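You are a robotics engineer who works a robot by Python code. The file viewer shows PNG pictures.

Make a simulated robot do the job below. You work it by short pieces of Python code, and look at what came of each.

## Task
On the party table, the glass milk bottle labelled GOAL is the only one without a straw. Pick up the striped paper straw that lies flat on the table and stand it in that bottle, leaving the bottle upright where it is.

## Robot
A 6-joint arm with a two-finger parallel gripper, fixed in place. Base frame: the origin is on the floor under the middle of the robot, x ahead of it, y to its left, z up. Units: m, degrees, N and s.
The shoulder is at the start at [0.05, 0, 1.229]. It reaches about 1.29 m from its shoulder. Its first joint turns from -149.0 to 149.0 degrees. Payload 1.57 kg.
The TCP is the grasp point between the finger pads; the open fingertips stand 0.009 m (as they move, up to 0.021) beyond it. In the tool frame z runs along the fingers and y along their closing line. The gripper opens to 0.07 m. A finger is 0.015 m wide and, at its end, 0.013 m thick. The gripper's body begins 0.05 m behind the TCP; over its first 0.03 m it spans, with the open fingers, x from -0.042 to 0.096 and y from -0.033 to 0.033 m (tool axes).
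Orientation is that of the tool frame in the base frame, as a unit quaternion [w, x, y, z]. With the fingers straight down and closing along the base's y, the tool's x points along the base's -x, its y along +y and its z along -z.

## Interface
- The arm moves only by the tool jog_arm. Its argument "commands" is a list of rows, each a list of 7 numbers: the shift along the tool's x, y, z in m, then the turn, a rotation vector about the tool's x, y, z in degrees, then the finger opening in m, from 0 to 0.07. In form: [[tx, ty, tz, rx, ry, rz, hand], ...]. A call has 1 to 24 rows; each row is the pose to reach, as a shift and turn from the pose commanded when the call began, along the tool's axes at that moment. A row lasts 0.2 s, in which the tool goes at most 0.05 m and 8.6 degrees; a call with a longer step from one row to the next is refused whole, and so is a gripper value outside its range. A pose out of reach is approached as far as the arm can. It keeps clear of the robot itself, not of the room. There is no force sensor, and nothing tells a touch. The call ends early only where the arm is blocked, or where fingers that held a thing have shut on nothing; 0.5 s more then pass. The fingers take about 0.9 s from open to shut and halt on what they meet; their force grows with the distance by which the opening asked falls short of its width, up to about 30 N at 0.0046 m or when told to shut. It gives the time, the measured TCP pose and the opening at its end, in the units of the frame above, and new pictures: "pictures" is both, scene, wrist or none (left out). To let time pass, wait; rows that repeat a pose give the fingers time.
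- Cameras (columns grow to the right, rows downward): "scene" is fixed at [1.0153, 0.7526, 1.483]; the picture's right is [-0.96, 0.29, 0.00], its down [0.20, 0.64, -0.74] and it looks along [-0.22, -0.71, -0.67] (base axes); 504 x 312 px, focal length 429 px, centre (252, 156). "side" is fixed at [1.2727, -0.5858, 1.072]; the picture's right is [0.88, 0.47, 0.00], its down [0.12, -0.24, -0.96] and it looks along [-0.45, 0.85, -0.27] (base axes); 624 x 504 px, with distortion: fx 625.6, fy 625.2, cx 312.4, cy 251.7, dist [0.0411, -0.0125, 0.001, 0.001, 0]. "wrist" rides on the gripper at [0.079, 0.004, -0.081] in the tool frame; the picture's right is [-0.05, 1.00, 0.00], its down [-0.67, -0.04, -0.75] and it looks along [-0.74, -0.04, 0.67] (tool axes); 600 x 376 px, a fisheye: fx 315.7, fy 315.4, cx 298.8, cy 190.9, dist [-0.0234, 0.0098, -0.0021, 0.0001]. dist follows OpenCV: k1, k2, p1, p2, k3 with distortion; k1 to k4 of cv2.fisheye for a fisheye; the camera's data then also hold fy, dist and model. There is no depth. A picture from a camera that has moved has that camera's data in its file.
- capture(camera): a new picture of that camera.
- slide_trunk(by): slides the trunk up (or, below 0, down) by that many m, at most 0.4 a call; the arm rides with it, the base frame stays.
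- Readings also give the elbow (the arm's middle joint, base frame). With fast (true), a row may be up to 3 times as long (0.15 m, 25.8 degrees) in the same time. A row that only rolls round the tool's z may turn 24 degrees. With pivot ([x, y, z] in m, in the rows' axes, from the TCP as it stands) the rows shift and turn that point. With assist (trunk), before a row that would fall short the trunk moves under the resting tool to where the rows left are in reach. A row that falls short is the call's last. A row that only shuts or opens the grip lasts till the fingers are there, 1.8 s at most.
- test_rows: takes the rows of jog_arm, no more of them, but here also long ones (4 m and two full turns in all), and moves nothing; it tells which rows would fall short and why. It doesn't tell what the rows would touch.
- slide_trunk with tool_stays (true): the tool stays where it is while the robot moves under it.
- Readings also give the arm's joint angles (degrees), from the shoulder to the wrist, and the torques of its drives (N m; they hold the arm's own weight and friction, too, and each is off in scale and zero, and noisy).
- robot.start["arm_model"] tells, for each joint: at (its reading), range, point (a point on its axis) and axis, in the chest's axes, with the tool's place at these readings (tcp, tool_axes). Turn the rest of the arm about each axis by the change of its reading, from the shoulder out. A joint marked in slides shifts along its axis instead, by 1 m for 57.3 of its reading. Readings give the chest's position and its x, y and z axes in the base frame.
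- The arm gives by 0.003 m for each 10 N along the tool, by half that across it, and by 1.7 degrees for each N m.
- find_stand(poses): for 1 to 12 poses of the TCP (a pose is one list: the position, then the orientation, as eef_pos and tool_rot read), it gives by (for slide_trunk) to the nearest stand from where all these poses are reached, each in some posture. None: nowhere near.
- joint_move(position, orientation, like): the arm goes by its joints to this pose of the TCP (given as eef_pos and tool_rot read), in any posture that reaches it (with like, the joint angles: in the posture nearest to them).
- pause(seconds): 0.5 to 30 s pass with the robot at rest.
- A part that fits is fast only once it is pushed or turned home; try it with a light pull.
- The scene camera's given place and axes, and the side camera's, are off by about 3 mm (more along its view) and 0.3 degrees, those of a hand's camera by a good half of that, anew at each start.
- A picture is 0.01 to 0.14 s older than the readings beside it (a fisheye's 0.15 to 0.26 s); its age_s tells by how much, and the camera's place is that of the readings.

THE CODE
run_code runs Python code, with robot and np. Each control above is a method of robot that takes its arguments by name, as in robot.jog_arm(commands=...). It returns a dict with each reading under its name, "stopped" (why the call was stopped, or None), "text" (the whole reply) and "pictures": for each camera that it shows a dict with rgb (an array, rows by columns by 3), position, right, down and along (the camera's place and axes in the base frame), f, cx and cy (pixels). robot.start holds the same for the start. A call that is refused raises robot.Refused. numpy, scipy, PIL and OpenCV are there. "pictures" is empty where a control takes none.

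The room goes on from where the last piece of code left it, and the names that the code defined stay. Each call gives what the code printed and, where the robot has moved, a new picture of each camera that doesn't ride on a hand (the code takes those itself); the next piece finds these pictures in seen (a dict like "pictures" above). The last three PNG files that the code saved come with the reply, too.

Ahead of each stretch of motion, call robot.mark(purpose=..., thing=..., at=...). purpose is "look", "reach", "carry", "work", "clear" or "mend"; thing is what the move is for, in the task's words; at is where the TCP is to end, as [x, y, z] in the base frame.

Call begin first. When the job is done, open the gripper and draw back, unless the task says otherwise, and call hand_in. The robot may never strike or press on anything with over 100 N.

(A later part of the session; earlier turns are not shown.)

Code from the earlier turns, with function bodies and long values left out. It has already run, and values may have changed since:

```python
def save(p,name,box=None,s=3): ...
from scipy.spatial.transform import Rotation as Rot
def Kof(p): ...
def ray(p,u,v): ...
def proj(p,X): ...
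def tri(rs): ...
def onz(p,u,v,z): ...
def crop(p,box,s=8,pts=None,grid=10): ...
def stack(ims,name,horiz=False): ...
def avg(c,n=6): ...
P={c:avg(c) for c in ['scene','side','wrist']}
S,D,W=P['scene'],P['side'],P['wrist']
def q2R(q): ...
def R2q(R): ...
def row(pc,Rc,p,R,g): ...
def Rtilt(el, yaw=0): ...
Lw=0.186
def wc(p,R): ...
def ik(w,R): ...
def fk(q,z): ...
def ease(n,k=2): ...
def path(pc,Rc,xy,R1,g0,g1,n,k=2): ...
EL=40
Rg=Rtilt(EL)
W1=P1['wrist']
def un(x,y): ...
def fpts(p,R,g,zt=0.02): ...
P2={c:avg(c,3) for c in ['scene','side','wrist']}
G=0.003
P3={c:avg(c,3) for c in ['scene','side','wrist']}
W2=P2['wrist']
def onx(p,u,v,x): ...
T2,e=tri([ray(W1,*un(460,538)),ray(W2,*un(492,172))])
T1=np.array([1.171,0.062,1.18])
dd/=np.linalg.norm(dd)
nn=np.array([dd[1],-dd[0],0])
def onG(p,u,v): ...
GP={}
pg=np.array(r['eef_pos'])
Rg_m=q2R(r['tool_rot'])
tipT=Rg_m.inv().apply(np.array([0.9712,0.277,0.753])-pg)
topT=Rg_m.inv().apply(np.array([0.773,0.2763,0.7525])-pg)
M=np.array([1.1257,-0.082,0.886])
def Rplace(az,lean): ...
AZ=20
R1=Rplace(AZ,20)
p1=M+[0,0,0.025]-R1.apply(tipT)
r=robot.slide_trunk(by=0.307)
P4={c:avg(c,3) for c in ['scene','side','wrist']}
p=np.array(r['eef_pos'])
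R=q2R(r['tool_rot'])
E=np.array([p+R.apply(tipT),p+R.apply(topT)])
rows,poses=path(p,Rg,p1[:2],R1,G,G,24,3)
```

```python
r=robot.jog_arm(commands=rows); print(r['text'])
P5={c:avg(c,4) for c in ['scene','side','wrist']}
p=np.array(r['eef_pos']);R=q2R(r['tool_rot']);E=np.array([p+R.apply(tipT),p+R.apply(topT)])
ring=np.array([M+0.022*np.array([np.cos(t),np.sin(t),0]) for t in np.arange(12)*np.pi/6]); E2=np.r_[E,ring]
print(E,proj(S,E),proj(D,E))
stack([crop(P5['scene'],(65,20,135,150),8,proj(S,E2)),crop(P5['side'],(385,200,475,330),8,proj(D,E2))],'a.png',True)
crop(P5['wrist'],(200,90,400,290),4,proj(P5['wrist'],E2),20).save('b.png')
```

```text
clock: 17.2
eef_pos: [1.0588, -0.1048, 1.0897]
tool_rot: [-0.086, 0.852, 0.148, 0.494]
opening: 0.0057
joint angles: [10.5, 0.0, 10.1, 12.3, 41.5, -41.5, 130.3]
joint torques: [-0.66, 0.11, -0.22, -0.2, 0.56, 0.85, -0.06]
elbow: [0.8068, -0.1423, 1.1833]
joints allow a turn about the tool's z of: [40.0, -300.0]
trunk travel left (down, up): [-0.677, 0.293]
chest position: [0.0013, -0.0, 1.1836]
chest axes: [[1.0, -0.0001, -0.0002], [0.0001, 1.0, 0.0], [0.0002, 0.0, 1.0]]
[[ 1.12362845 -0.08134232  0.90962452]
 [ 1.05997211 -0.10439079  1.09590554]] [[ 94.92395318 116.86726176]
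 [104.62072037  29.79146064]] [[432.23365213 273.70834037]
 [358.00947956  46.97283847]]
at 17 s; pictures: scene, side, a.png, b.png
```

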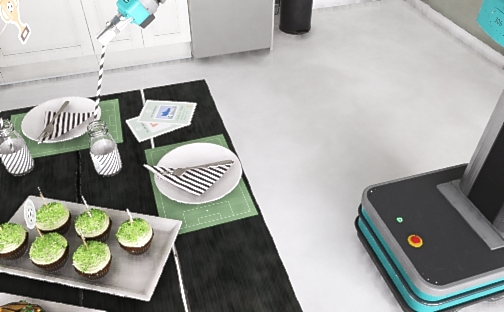

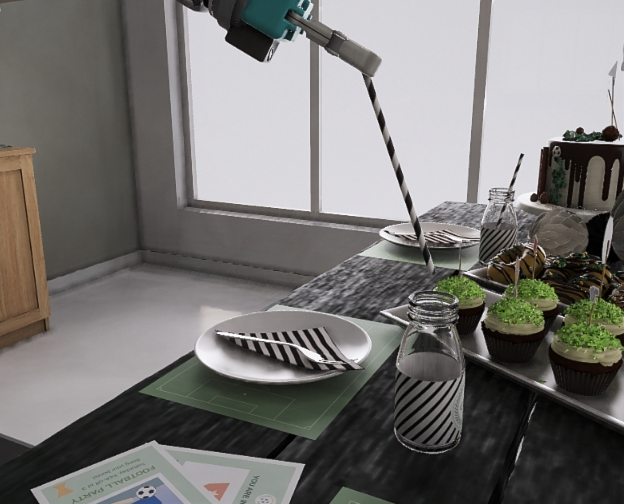

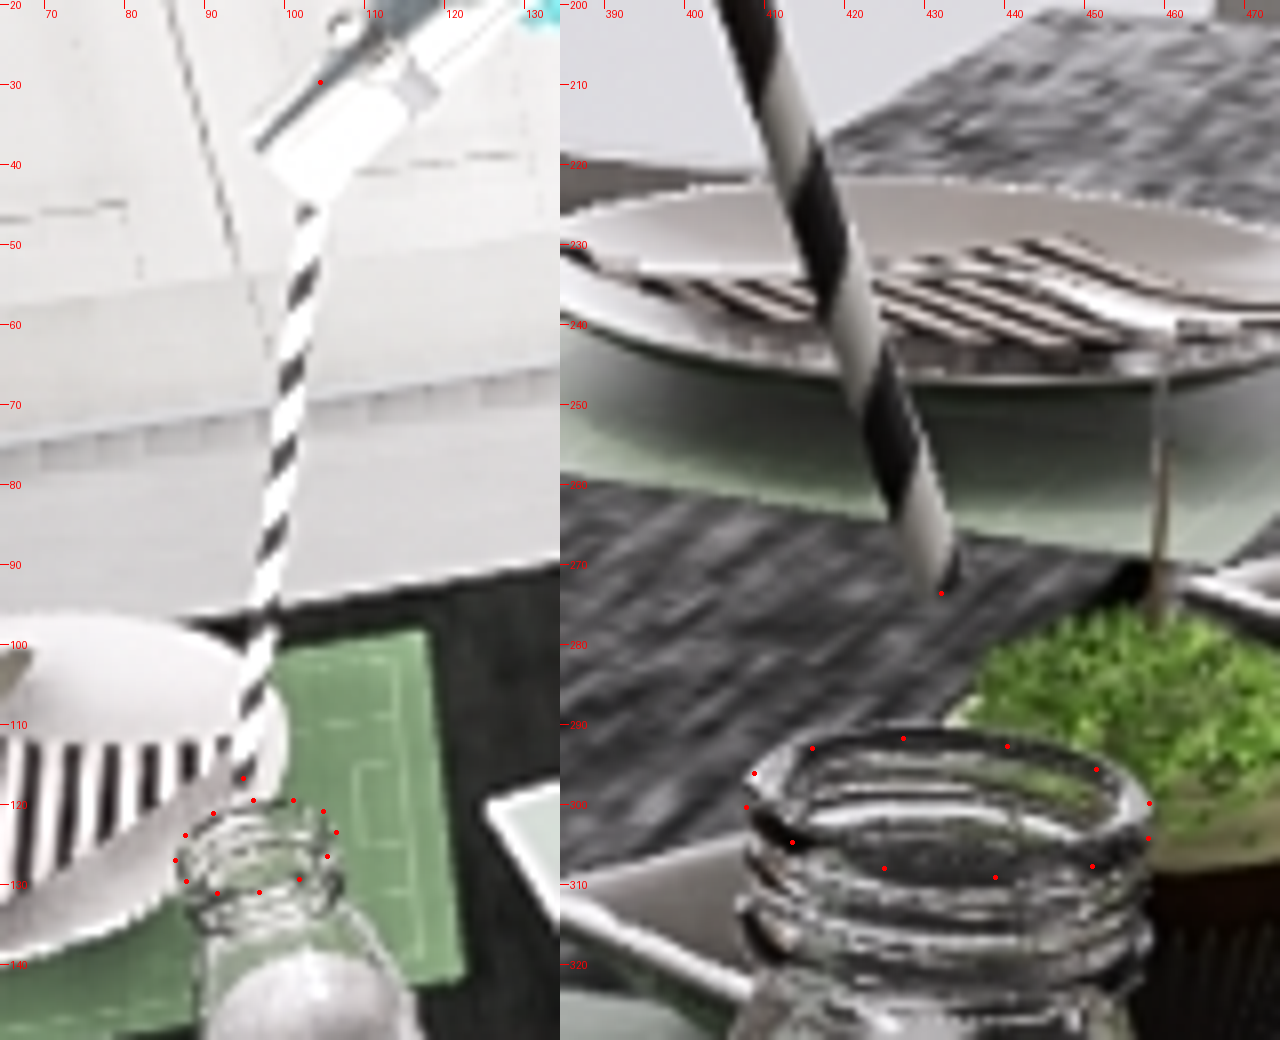

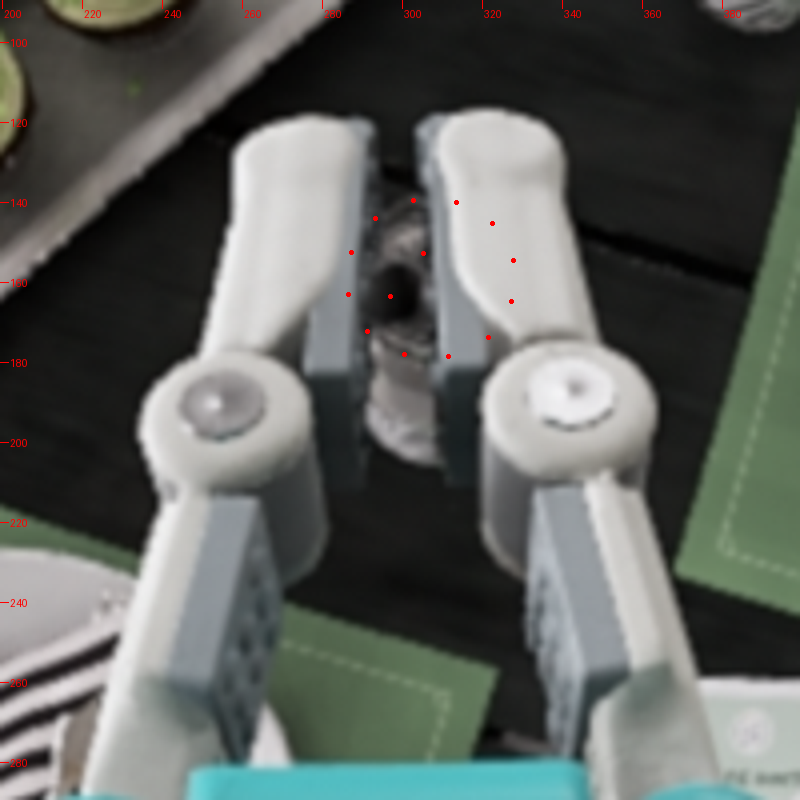

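```python
tipm,e=tri([ray(S,94.8,117.3),ray(D,431.3,272.2)]); Mm,_=tri([ray(S,96.2,125.5),ray(D,433.2,299)]); print(tipm,e,tipm-Mm)
print('other straw top',tri([ray(D,521.7,153.5),ray(W2,*un(407,309))]),'its mouth',tri([ray(D,501.5,189.5),ray(W2,*un(400,400))]))
print('other straw top2',tri([ray(W1,*un(1447,838)),ray(W2,*un(1414,411)),ray(W,112.5,334)]))
h=np.array([np.cos(np.radians(AZ)),np.sin(np.radians(AZ)),0])
tip0=p+R1.apply(tipT); wz=wc(p,R1)[2]; dxy=(Mm-tipm)-0.003*h; dxy[2]=0
rows=[]
for s in ease(9,2):
    Rn=Rplace(AZ,20-23.5*s); pn=tip0+dxy*s-Rn.apply(tipT); pn[2]=wz+Rn.apply([0,0,Lw])[2]
    rows.append(row(p,R1,pn,Rn,G))
print(pn,pn+Rn.apply(tipT))
t=robot.test_rows(commands=rows)['text'];print(t)
if t.startswith('every') and np.linalg.norm((tipm-Mm)[:2])<0.006:
    robot.mark(purpose="carry",thing="striped paper straw",at=[float(pn[0]),float(pn[1]),0.95])
    r=robot.jog_arm(commands=rows); print(r['text']); Rc=Rn
    P6={c:avg(c,4) for c in ['scene','side']}
    p=np.array(r['eef_pos']);R=q2R(r['tool_rot']);E=np.array([p+R.apply(tipT),p+R.apply(topT)]);print(E)
    stack([crop(P6['scene'],(55,30,135,185),6,proj(S,E)),crop(P6['side'],(385,270,475,456),5,proj(D,E))],'a.png',True)
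```

```text
[ 1.1230333  -0.07936199  0.91013148] [0.0008, 0.0008] [-0.00287875  0.0013029   0.02356525]
other straw top (array([1.08872278, 0.51828813, 0.94833174]), [0.0011, 0.0011]) its mouth (array([1.06374007, 0.50228185, 0.88799104]), [0.0008, 0.0008])
other straw top2 (array([ 1.33300406, -0.18234901,  0.94550084]), [0.0026, 0.0002, 0.0027])
[ 1.1317511  -0.08059865  1.03318262] [ 1.12295815 -0.08363922  0.84058561]
every row is in reach
clock: 19.8
eef_pos: [1.1331, -0.0817, 1.032]
tool_rot: [-0.054, 0.935, 0.165, 0.309]
opening: 0.0057
joint angles: [6.9, 0.0, 13.4, 15.5, 18.5, -57.8, 147.8]
joint torques: [0.28, 0.08, -0.05, -0.08, 0.39, 0.74, -0.01]
elbow: [0.9305, -0.1086, 1.1833]
joints allow a turn about the tool's z of: [20.0, -320.0]
trunk travel left (down, up): [-0.677, 0.293]
chest position: [0.0013, -0.0, 1.1836]
chest axes: [[1.0, 0.0, -0.0002], [0.0, 1.0, 0.0], [0.0002, 0.0, 1.0]]
[[ 1.12457904 -0.08484405  0.83939242]
 [ 1.13650888 -0.08046281  1.03718642]]
at 20 s; pictures: scene, side, a.png
```

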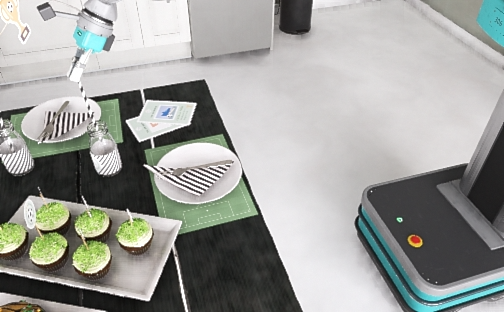

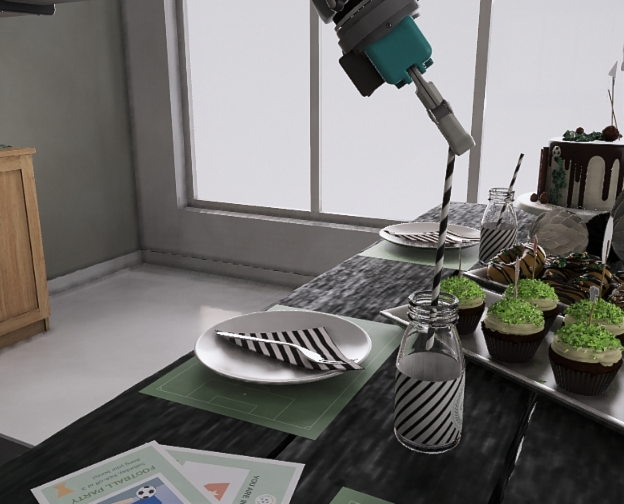

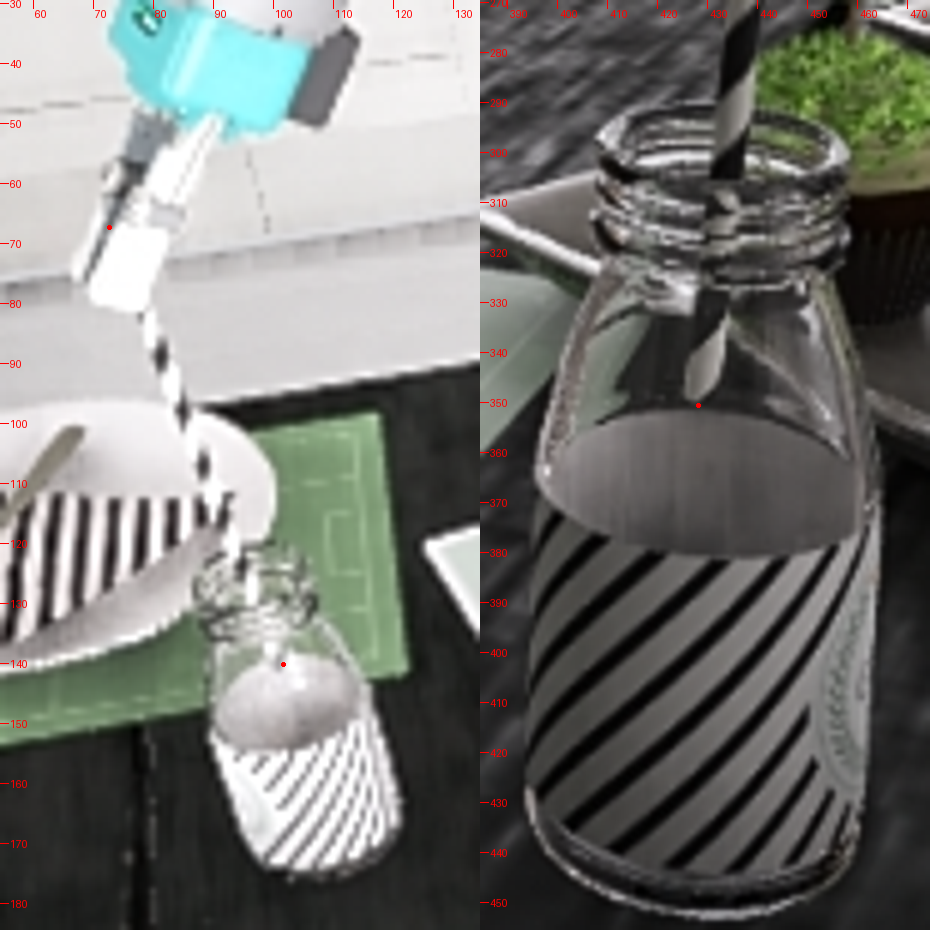

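```python
r=robot.slide_trunk(by=-0.080); print(r['text'])
P7={c:avg(c,3) for c in ['scene','side']}
p=np.array(r['eef_pos']);R=q2R(r['tool_rot']);E=np.array([p+R.apply(tipT),p+R.apply(topT)]);print(E)
stack([crop(P7['scene'],(55,50,135,185),7,proj(S,E)),crop(P7['side'],(350,150,490,465),3,proj(D,E))],'a.png',True)
Rr=Rplace(AZ,22)
rows,poses=path(p,Rc,[0.97,-0.11],Rr,0.04,0.069,8,2)
for a,b in poses: print(a.round(3),'tip',(a+b.apply([-0.0075,0,0.021])).round(3),ik(wc(a,b),b).round(2))
print(robot.test_rows(commands=rows)['text'])
```

```text
clock: 21.2
eef_pos: [1.1327, -0.0811, 0.9529]
tool_rot: [-0.054, 0.935, 0.163, 0.311]
opening: 0.0057
joint angles: [6.9, 0.0, 13.4, 15.5, 18.5, -57.8, 147.8]
joint torques: [-0.36, 0.06, 0.23, 0.04, 0.3, 0.66, 0.01]
elbow: [0.9316, -0.1077, 1.1048]
trunk travel left (down, up): [-0.597, 0.373]
chest position: [-0.0001, 0.0007, 1.1023]
chest axes: [[1.0, 0.0, -0.0001], [0.0, 1.0, 0.0], [0.0001, 0.0, 1.0]]
[[ 1.12484611 -0.0838465   0.76025799]
 [ 1.13609542 -0.07988612  0.95810073]]
[ 1.124 -0.082  0.956] tip [ 1.131 -0.08   0.935] [  7.17   0.97  19.58 -56.86 146.96]
[ 1.107 -0.085  0.962] tip [ 1.115 -0.083  0.941] [  7.66   0.95  21.8  -54.68 145.33]
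[ 1.081 -0.09   0.971] tip [ 1.09  -0.086  0.951] [  8.44   0.92  25.47 -51.55 142.55]
[ 1.055 -0.094  0.981] tip [ 1.065 -0.091  0.962] [  9.28   0.88  29.58 -48.64 139.33]
[ 1.027 -0.099  0.992] tip [ 1.039 -0.095  0.973] [ 10.19   0.85  34.2  -45.99 135.63]
[ 0.999 -0.104  1.003] tip [ 1.012 -0.1    0.986] [ 11.18   0.82  39.37 -43.65 131.41]
[ 0.98  -0.108  1.011] tip [ 0.993 -0.103  0.994] [ 11.88   0.79  43.13 -42.3  128.3 ]
[ 0.97  -0.11   1.015] tip [ 0.984 -0.105  0.999] [ 12.24   0.78  45.1  -41.69 126.66]
every row is in reach
at 21 s; pictures: scene, side, a.png
```

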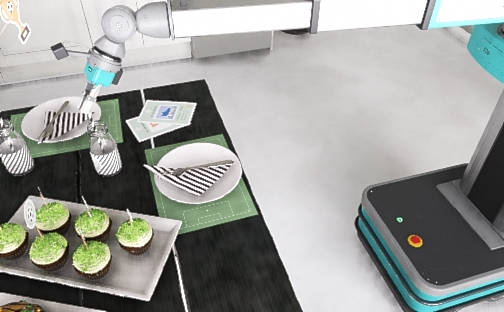

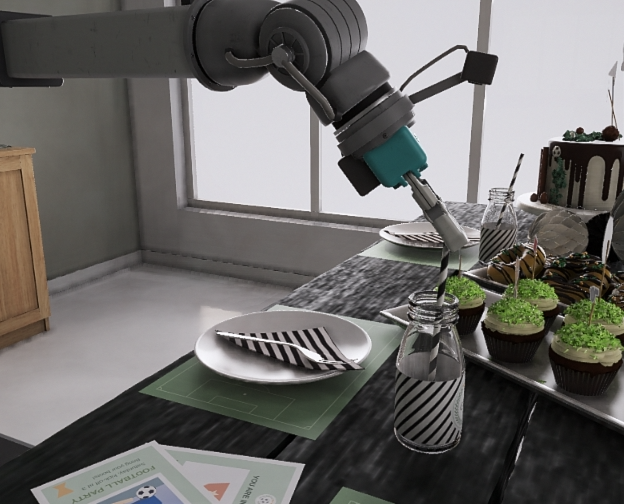

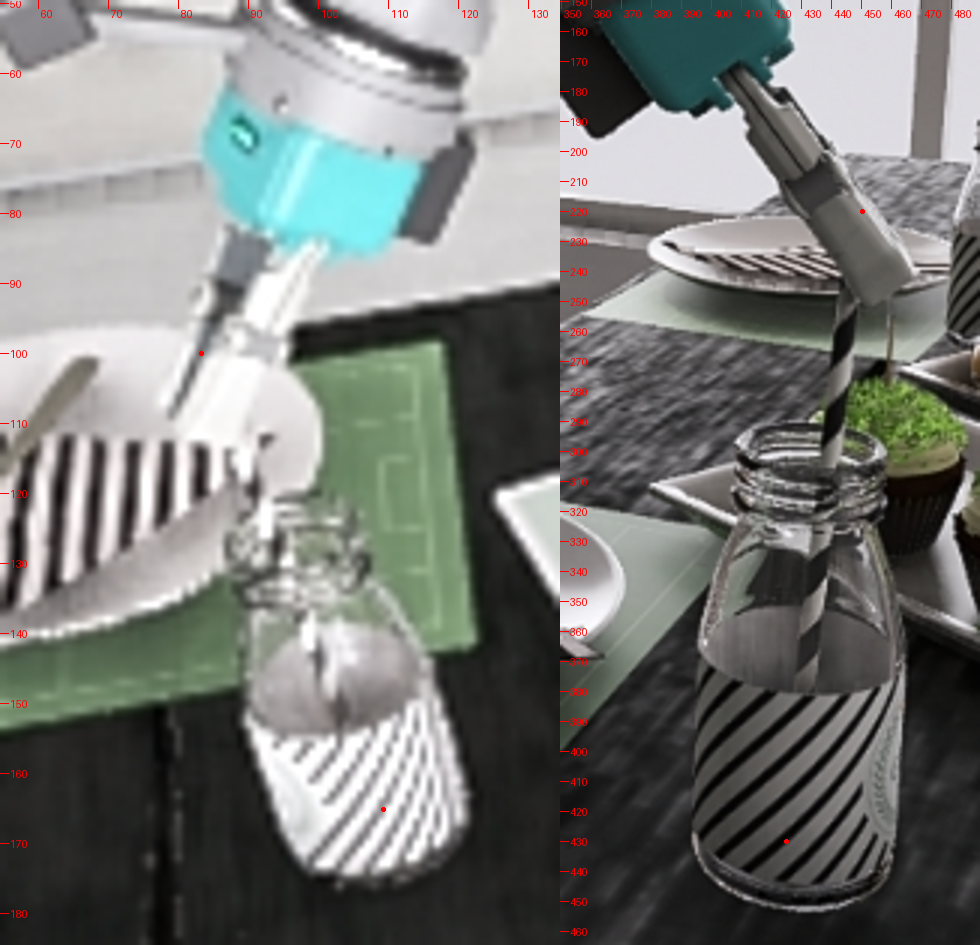

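```python
robot.mark(purpose="clear",thing="striped paper straw",at=[0.97,-0.11,1.015])
r=robot.jog_arm(commands=[[0,0,0,0,0,0,0.04]]); print(r['text'])
P8={c:avg(c,3) for c in ['scene','side','wrist']}
stack([crop(P8['wrist'],(180,60,420,296),4,None,20),crop(P8['side'],(350,150,490,465),3)],'a.png',True)
```

```text
clock: 22.2
eef_pos: [1.1328, -0.0811, 0.9529]
tool_rot: [-0.053, 0.935, 0.164, 0.31]
opening: 0.0399
joint angles: [6.9, 0.0, 13.4, 15.5, 18.5, -57.8, 147.8]
joint torques: [-0.04, 0.14, -0.05, -0.06, 0.38, 0.7, -0.02]
elbow: [0.9316, -0.1077, 1.1048]
joints allow a turn about the tool's z of: [20.0, -320.0]
trunk travel left (down, up): [-0.597, 0.373]
chest position: [-0.0001, 0.0007, 1.1024]
chest axes: [[1.0, 0.0, -0.0002], [0.0, 1.0, 0.0], [0.0002, 0.0, 1.0]]
at 22 s; pictures: scene, side, a.png
```

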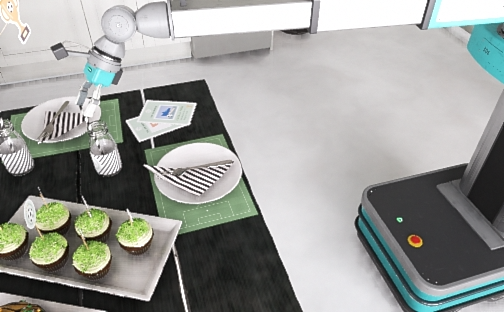

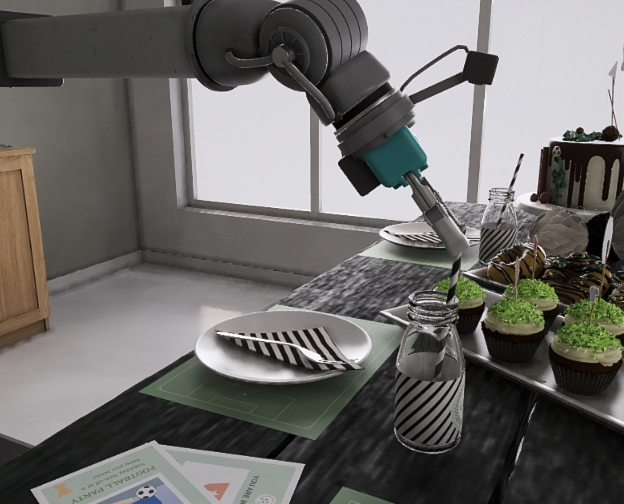

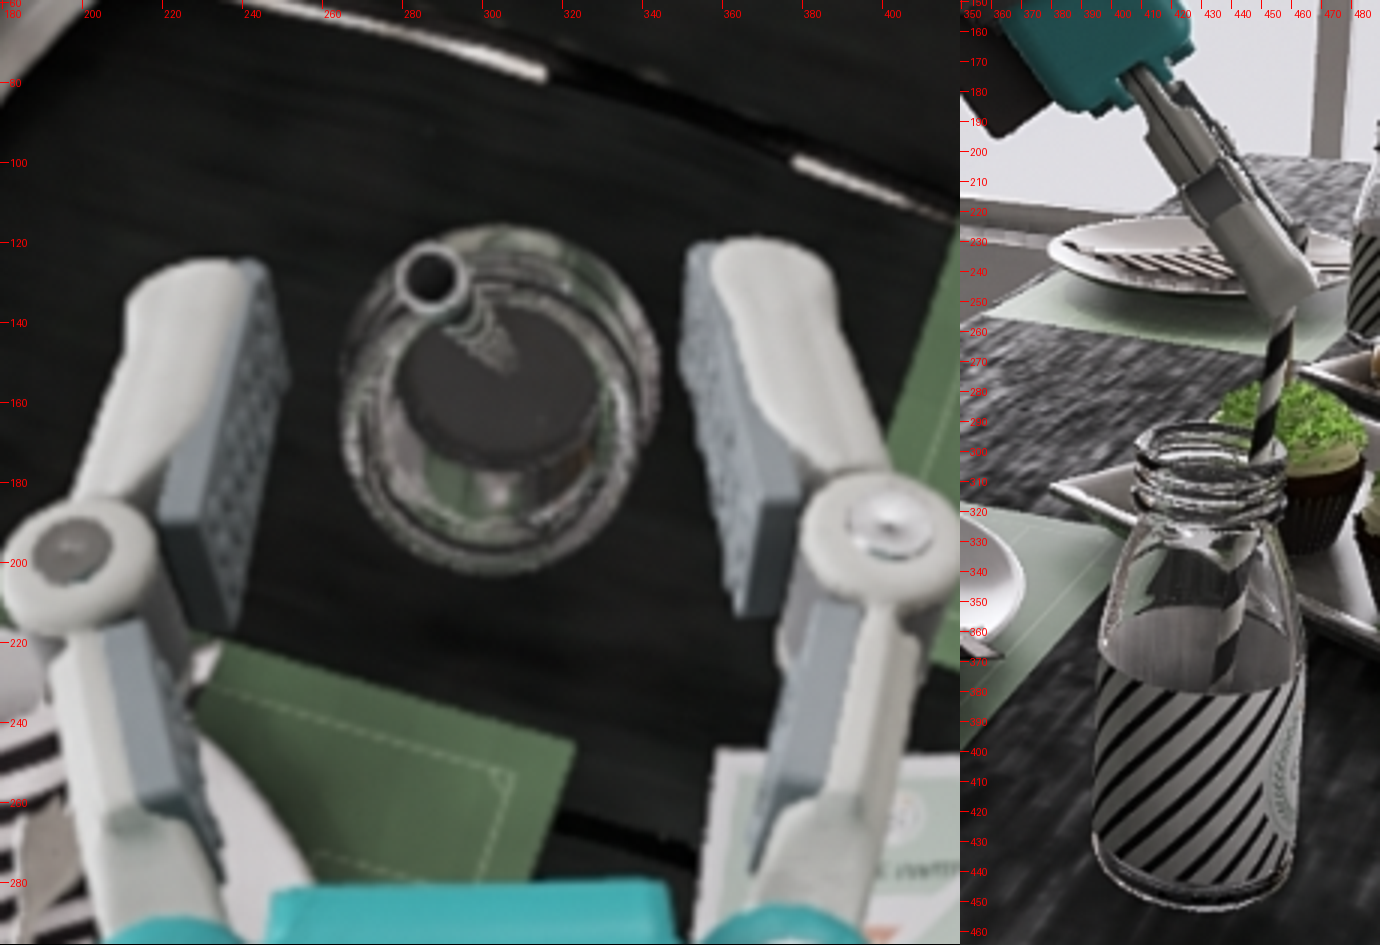

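```python
r=robot.jog_arm(commands=rows); print(r['text'])
P9={c:avg(c,4) for c in ['scene','side','wrist']}
stack([crop(P['side'],(370,200,490,465),3),crop(P9['side'],(370,200,490,465),3),crop(P['scene'],(65,85,135,185),8),crop(P9['scene'],(65,85,135,185),8)],'a.png',True)
```

```text
clock: 24.3
eef_pos: [0.9705, -0.1108, 1.0147]
tool_rot: [-0.088, 0.843, 0.148, 0.509]
opening: 0.069
joint angles: [12.3, 0.0, 7.7, 9.7, 45.1, -41.4, 126.6]
joint torques: [-0.2, 0.1, 0.18, 0.12, 0.67, 0.71, -0.01]
elbow: [0.7194, -0.1436, 1.1013]
joints allow a turn about the tool's z of: [40.0, -290.0]
trunk travel left (down, up): [-0.597, 0.373]
chest position: [-0.0001, 0.0007, 1.1026]
chest axes: [[1.0, 0.0, -0.0002], [0.0, 1.0, 0.0], [0.0002, 0.0, 1.0]]
at 24 s; pictures: scene, side, a.png
```

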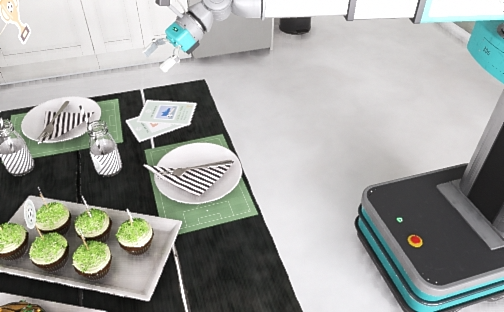

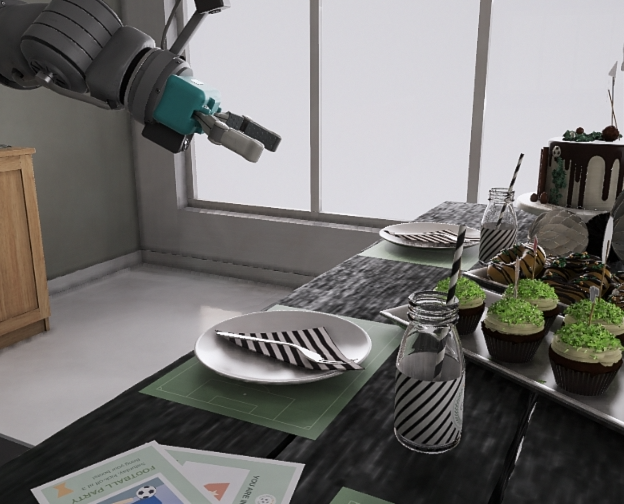

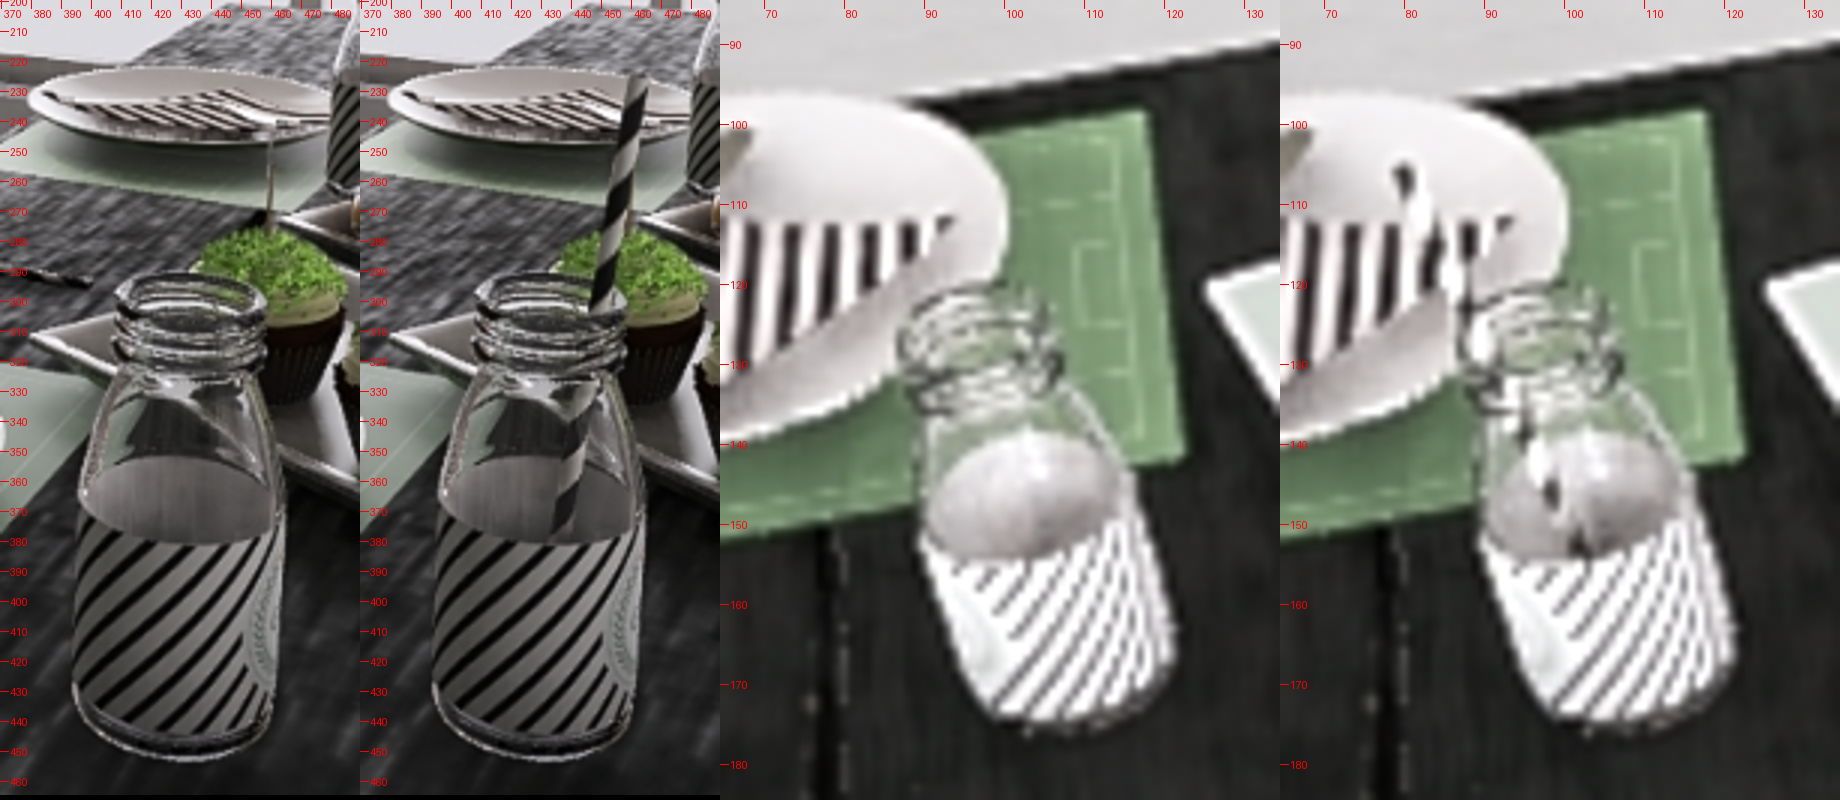

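Request:
hand_in()

```text
Handed in.
```

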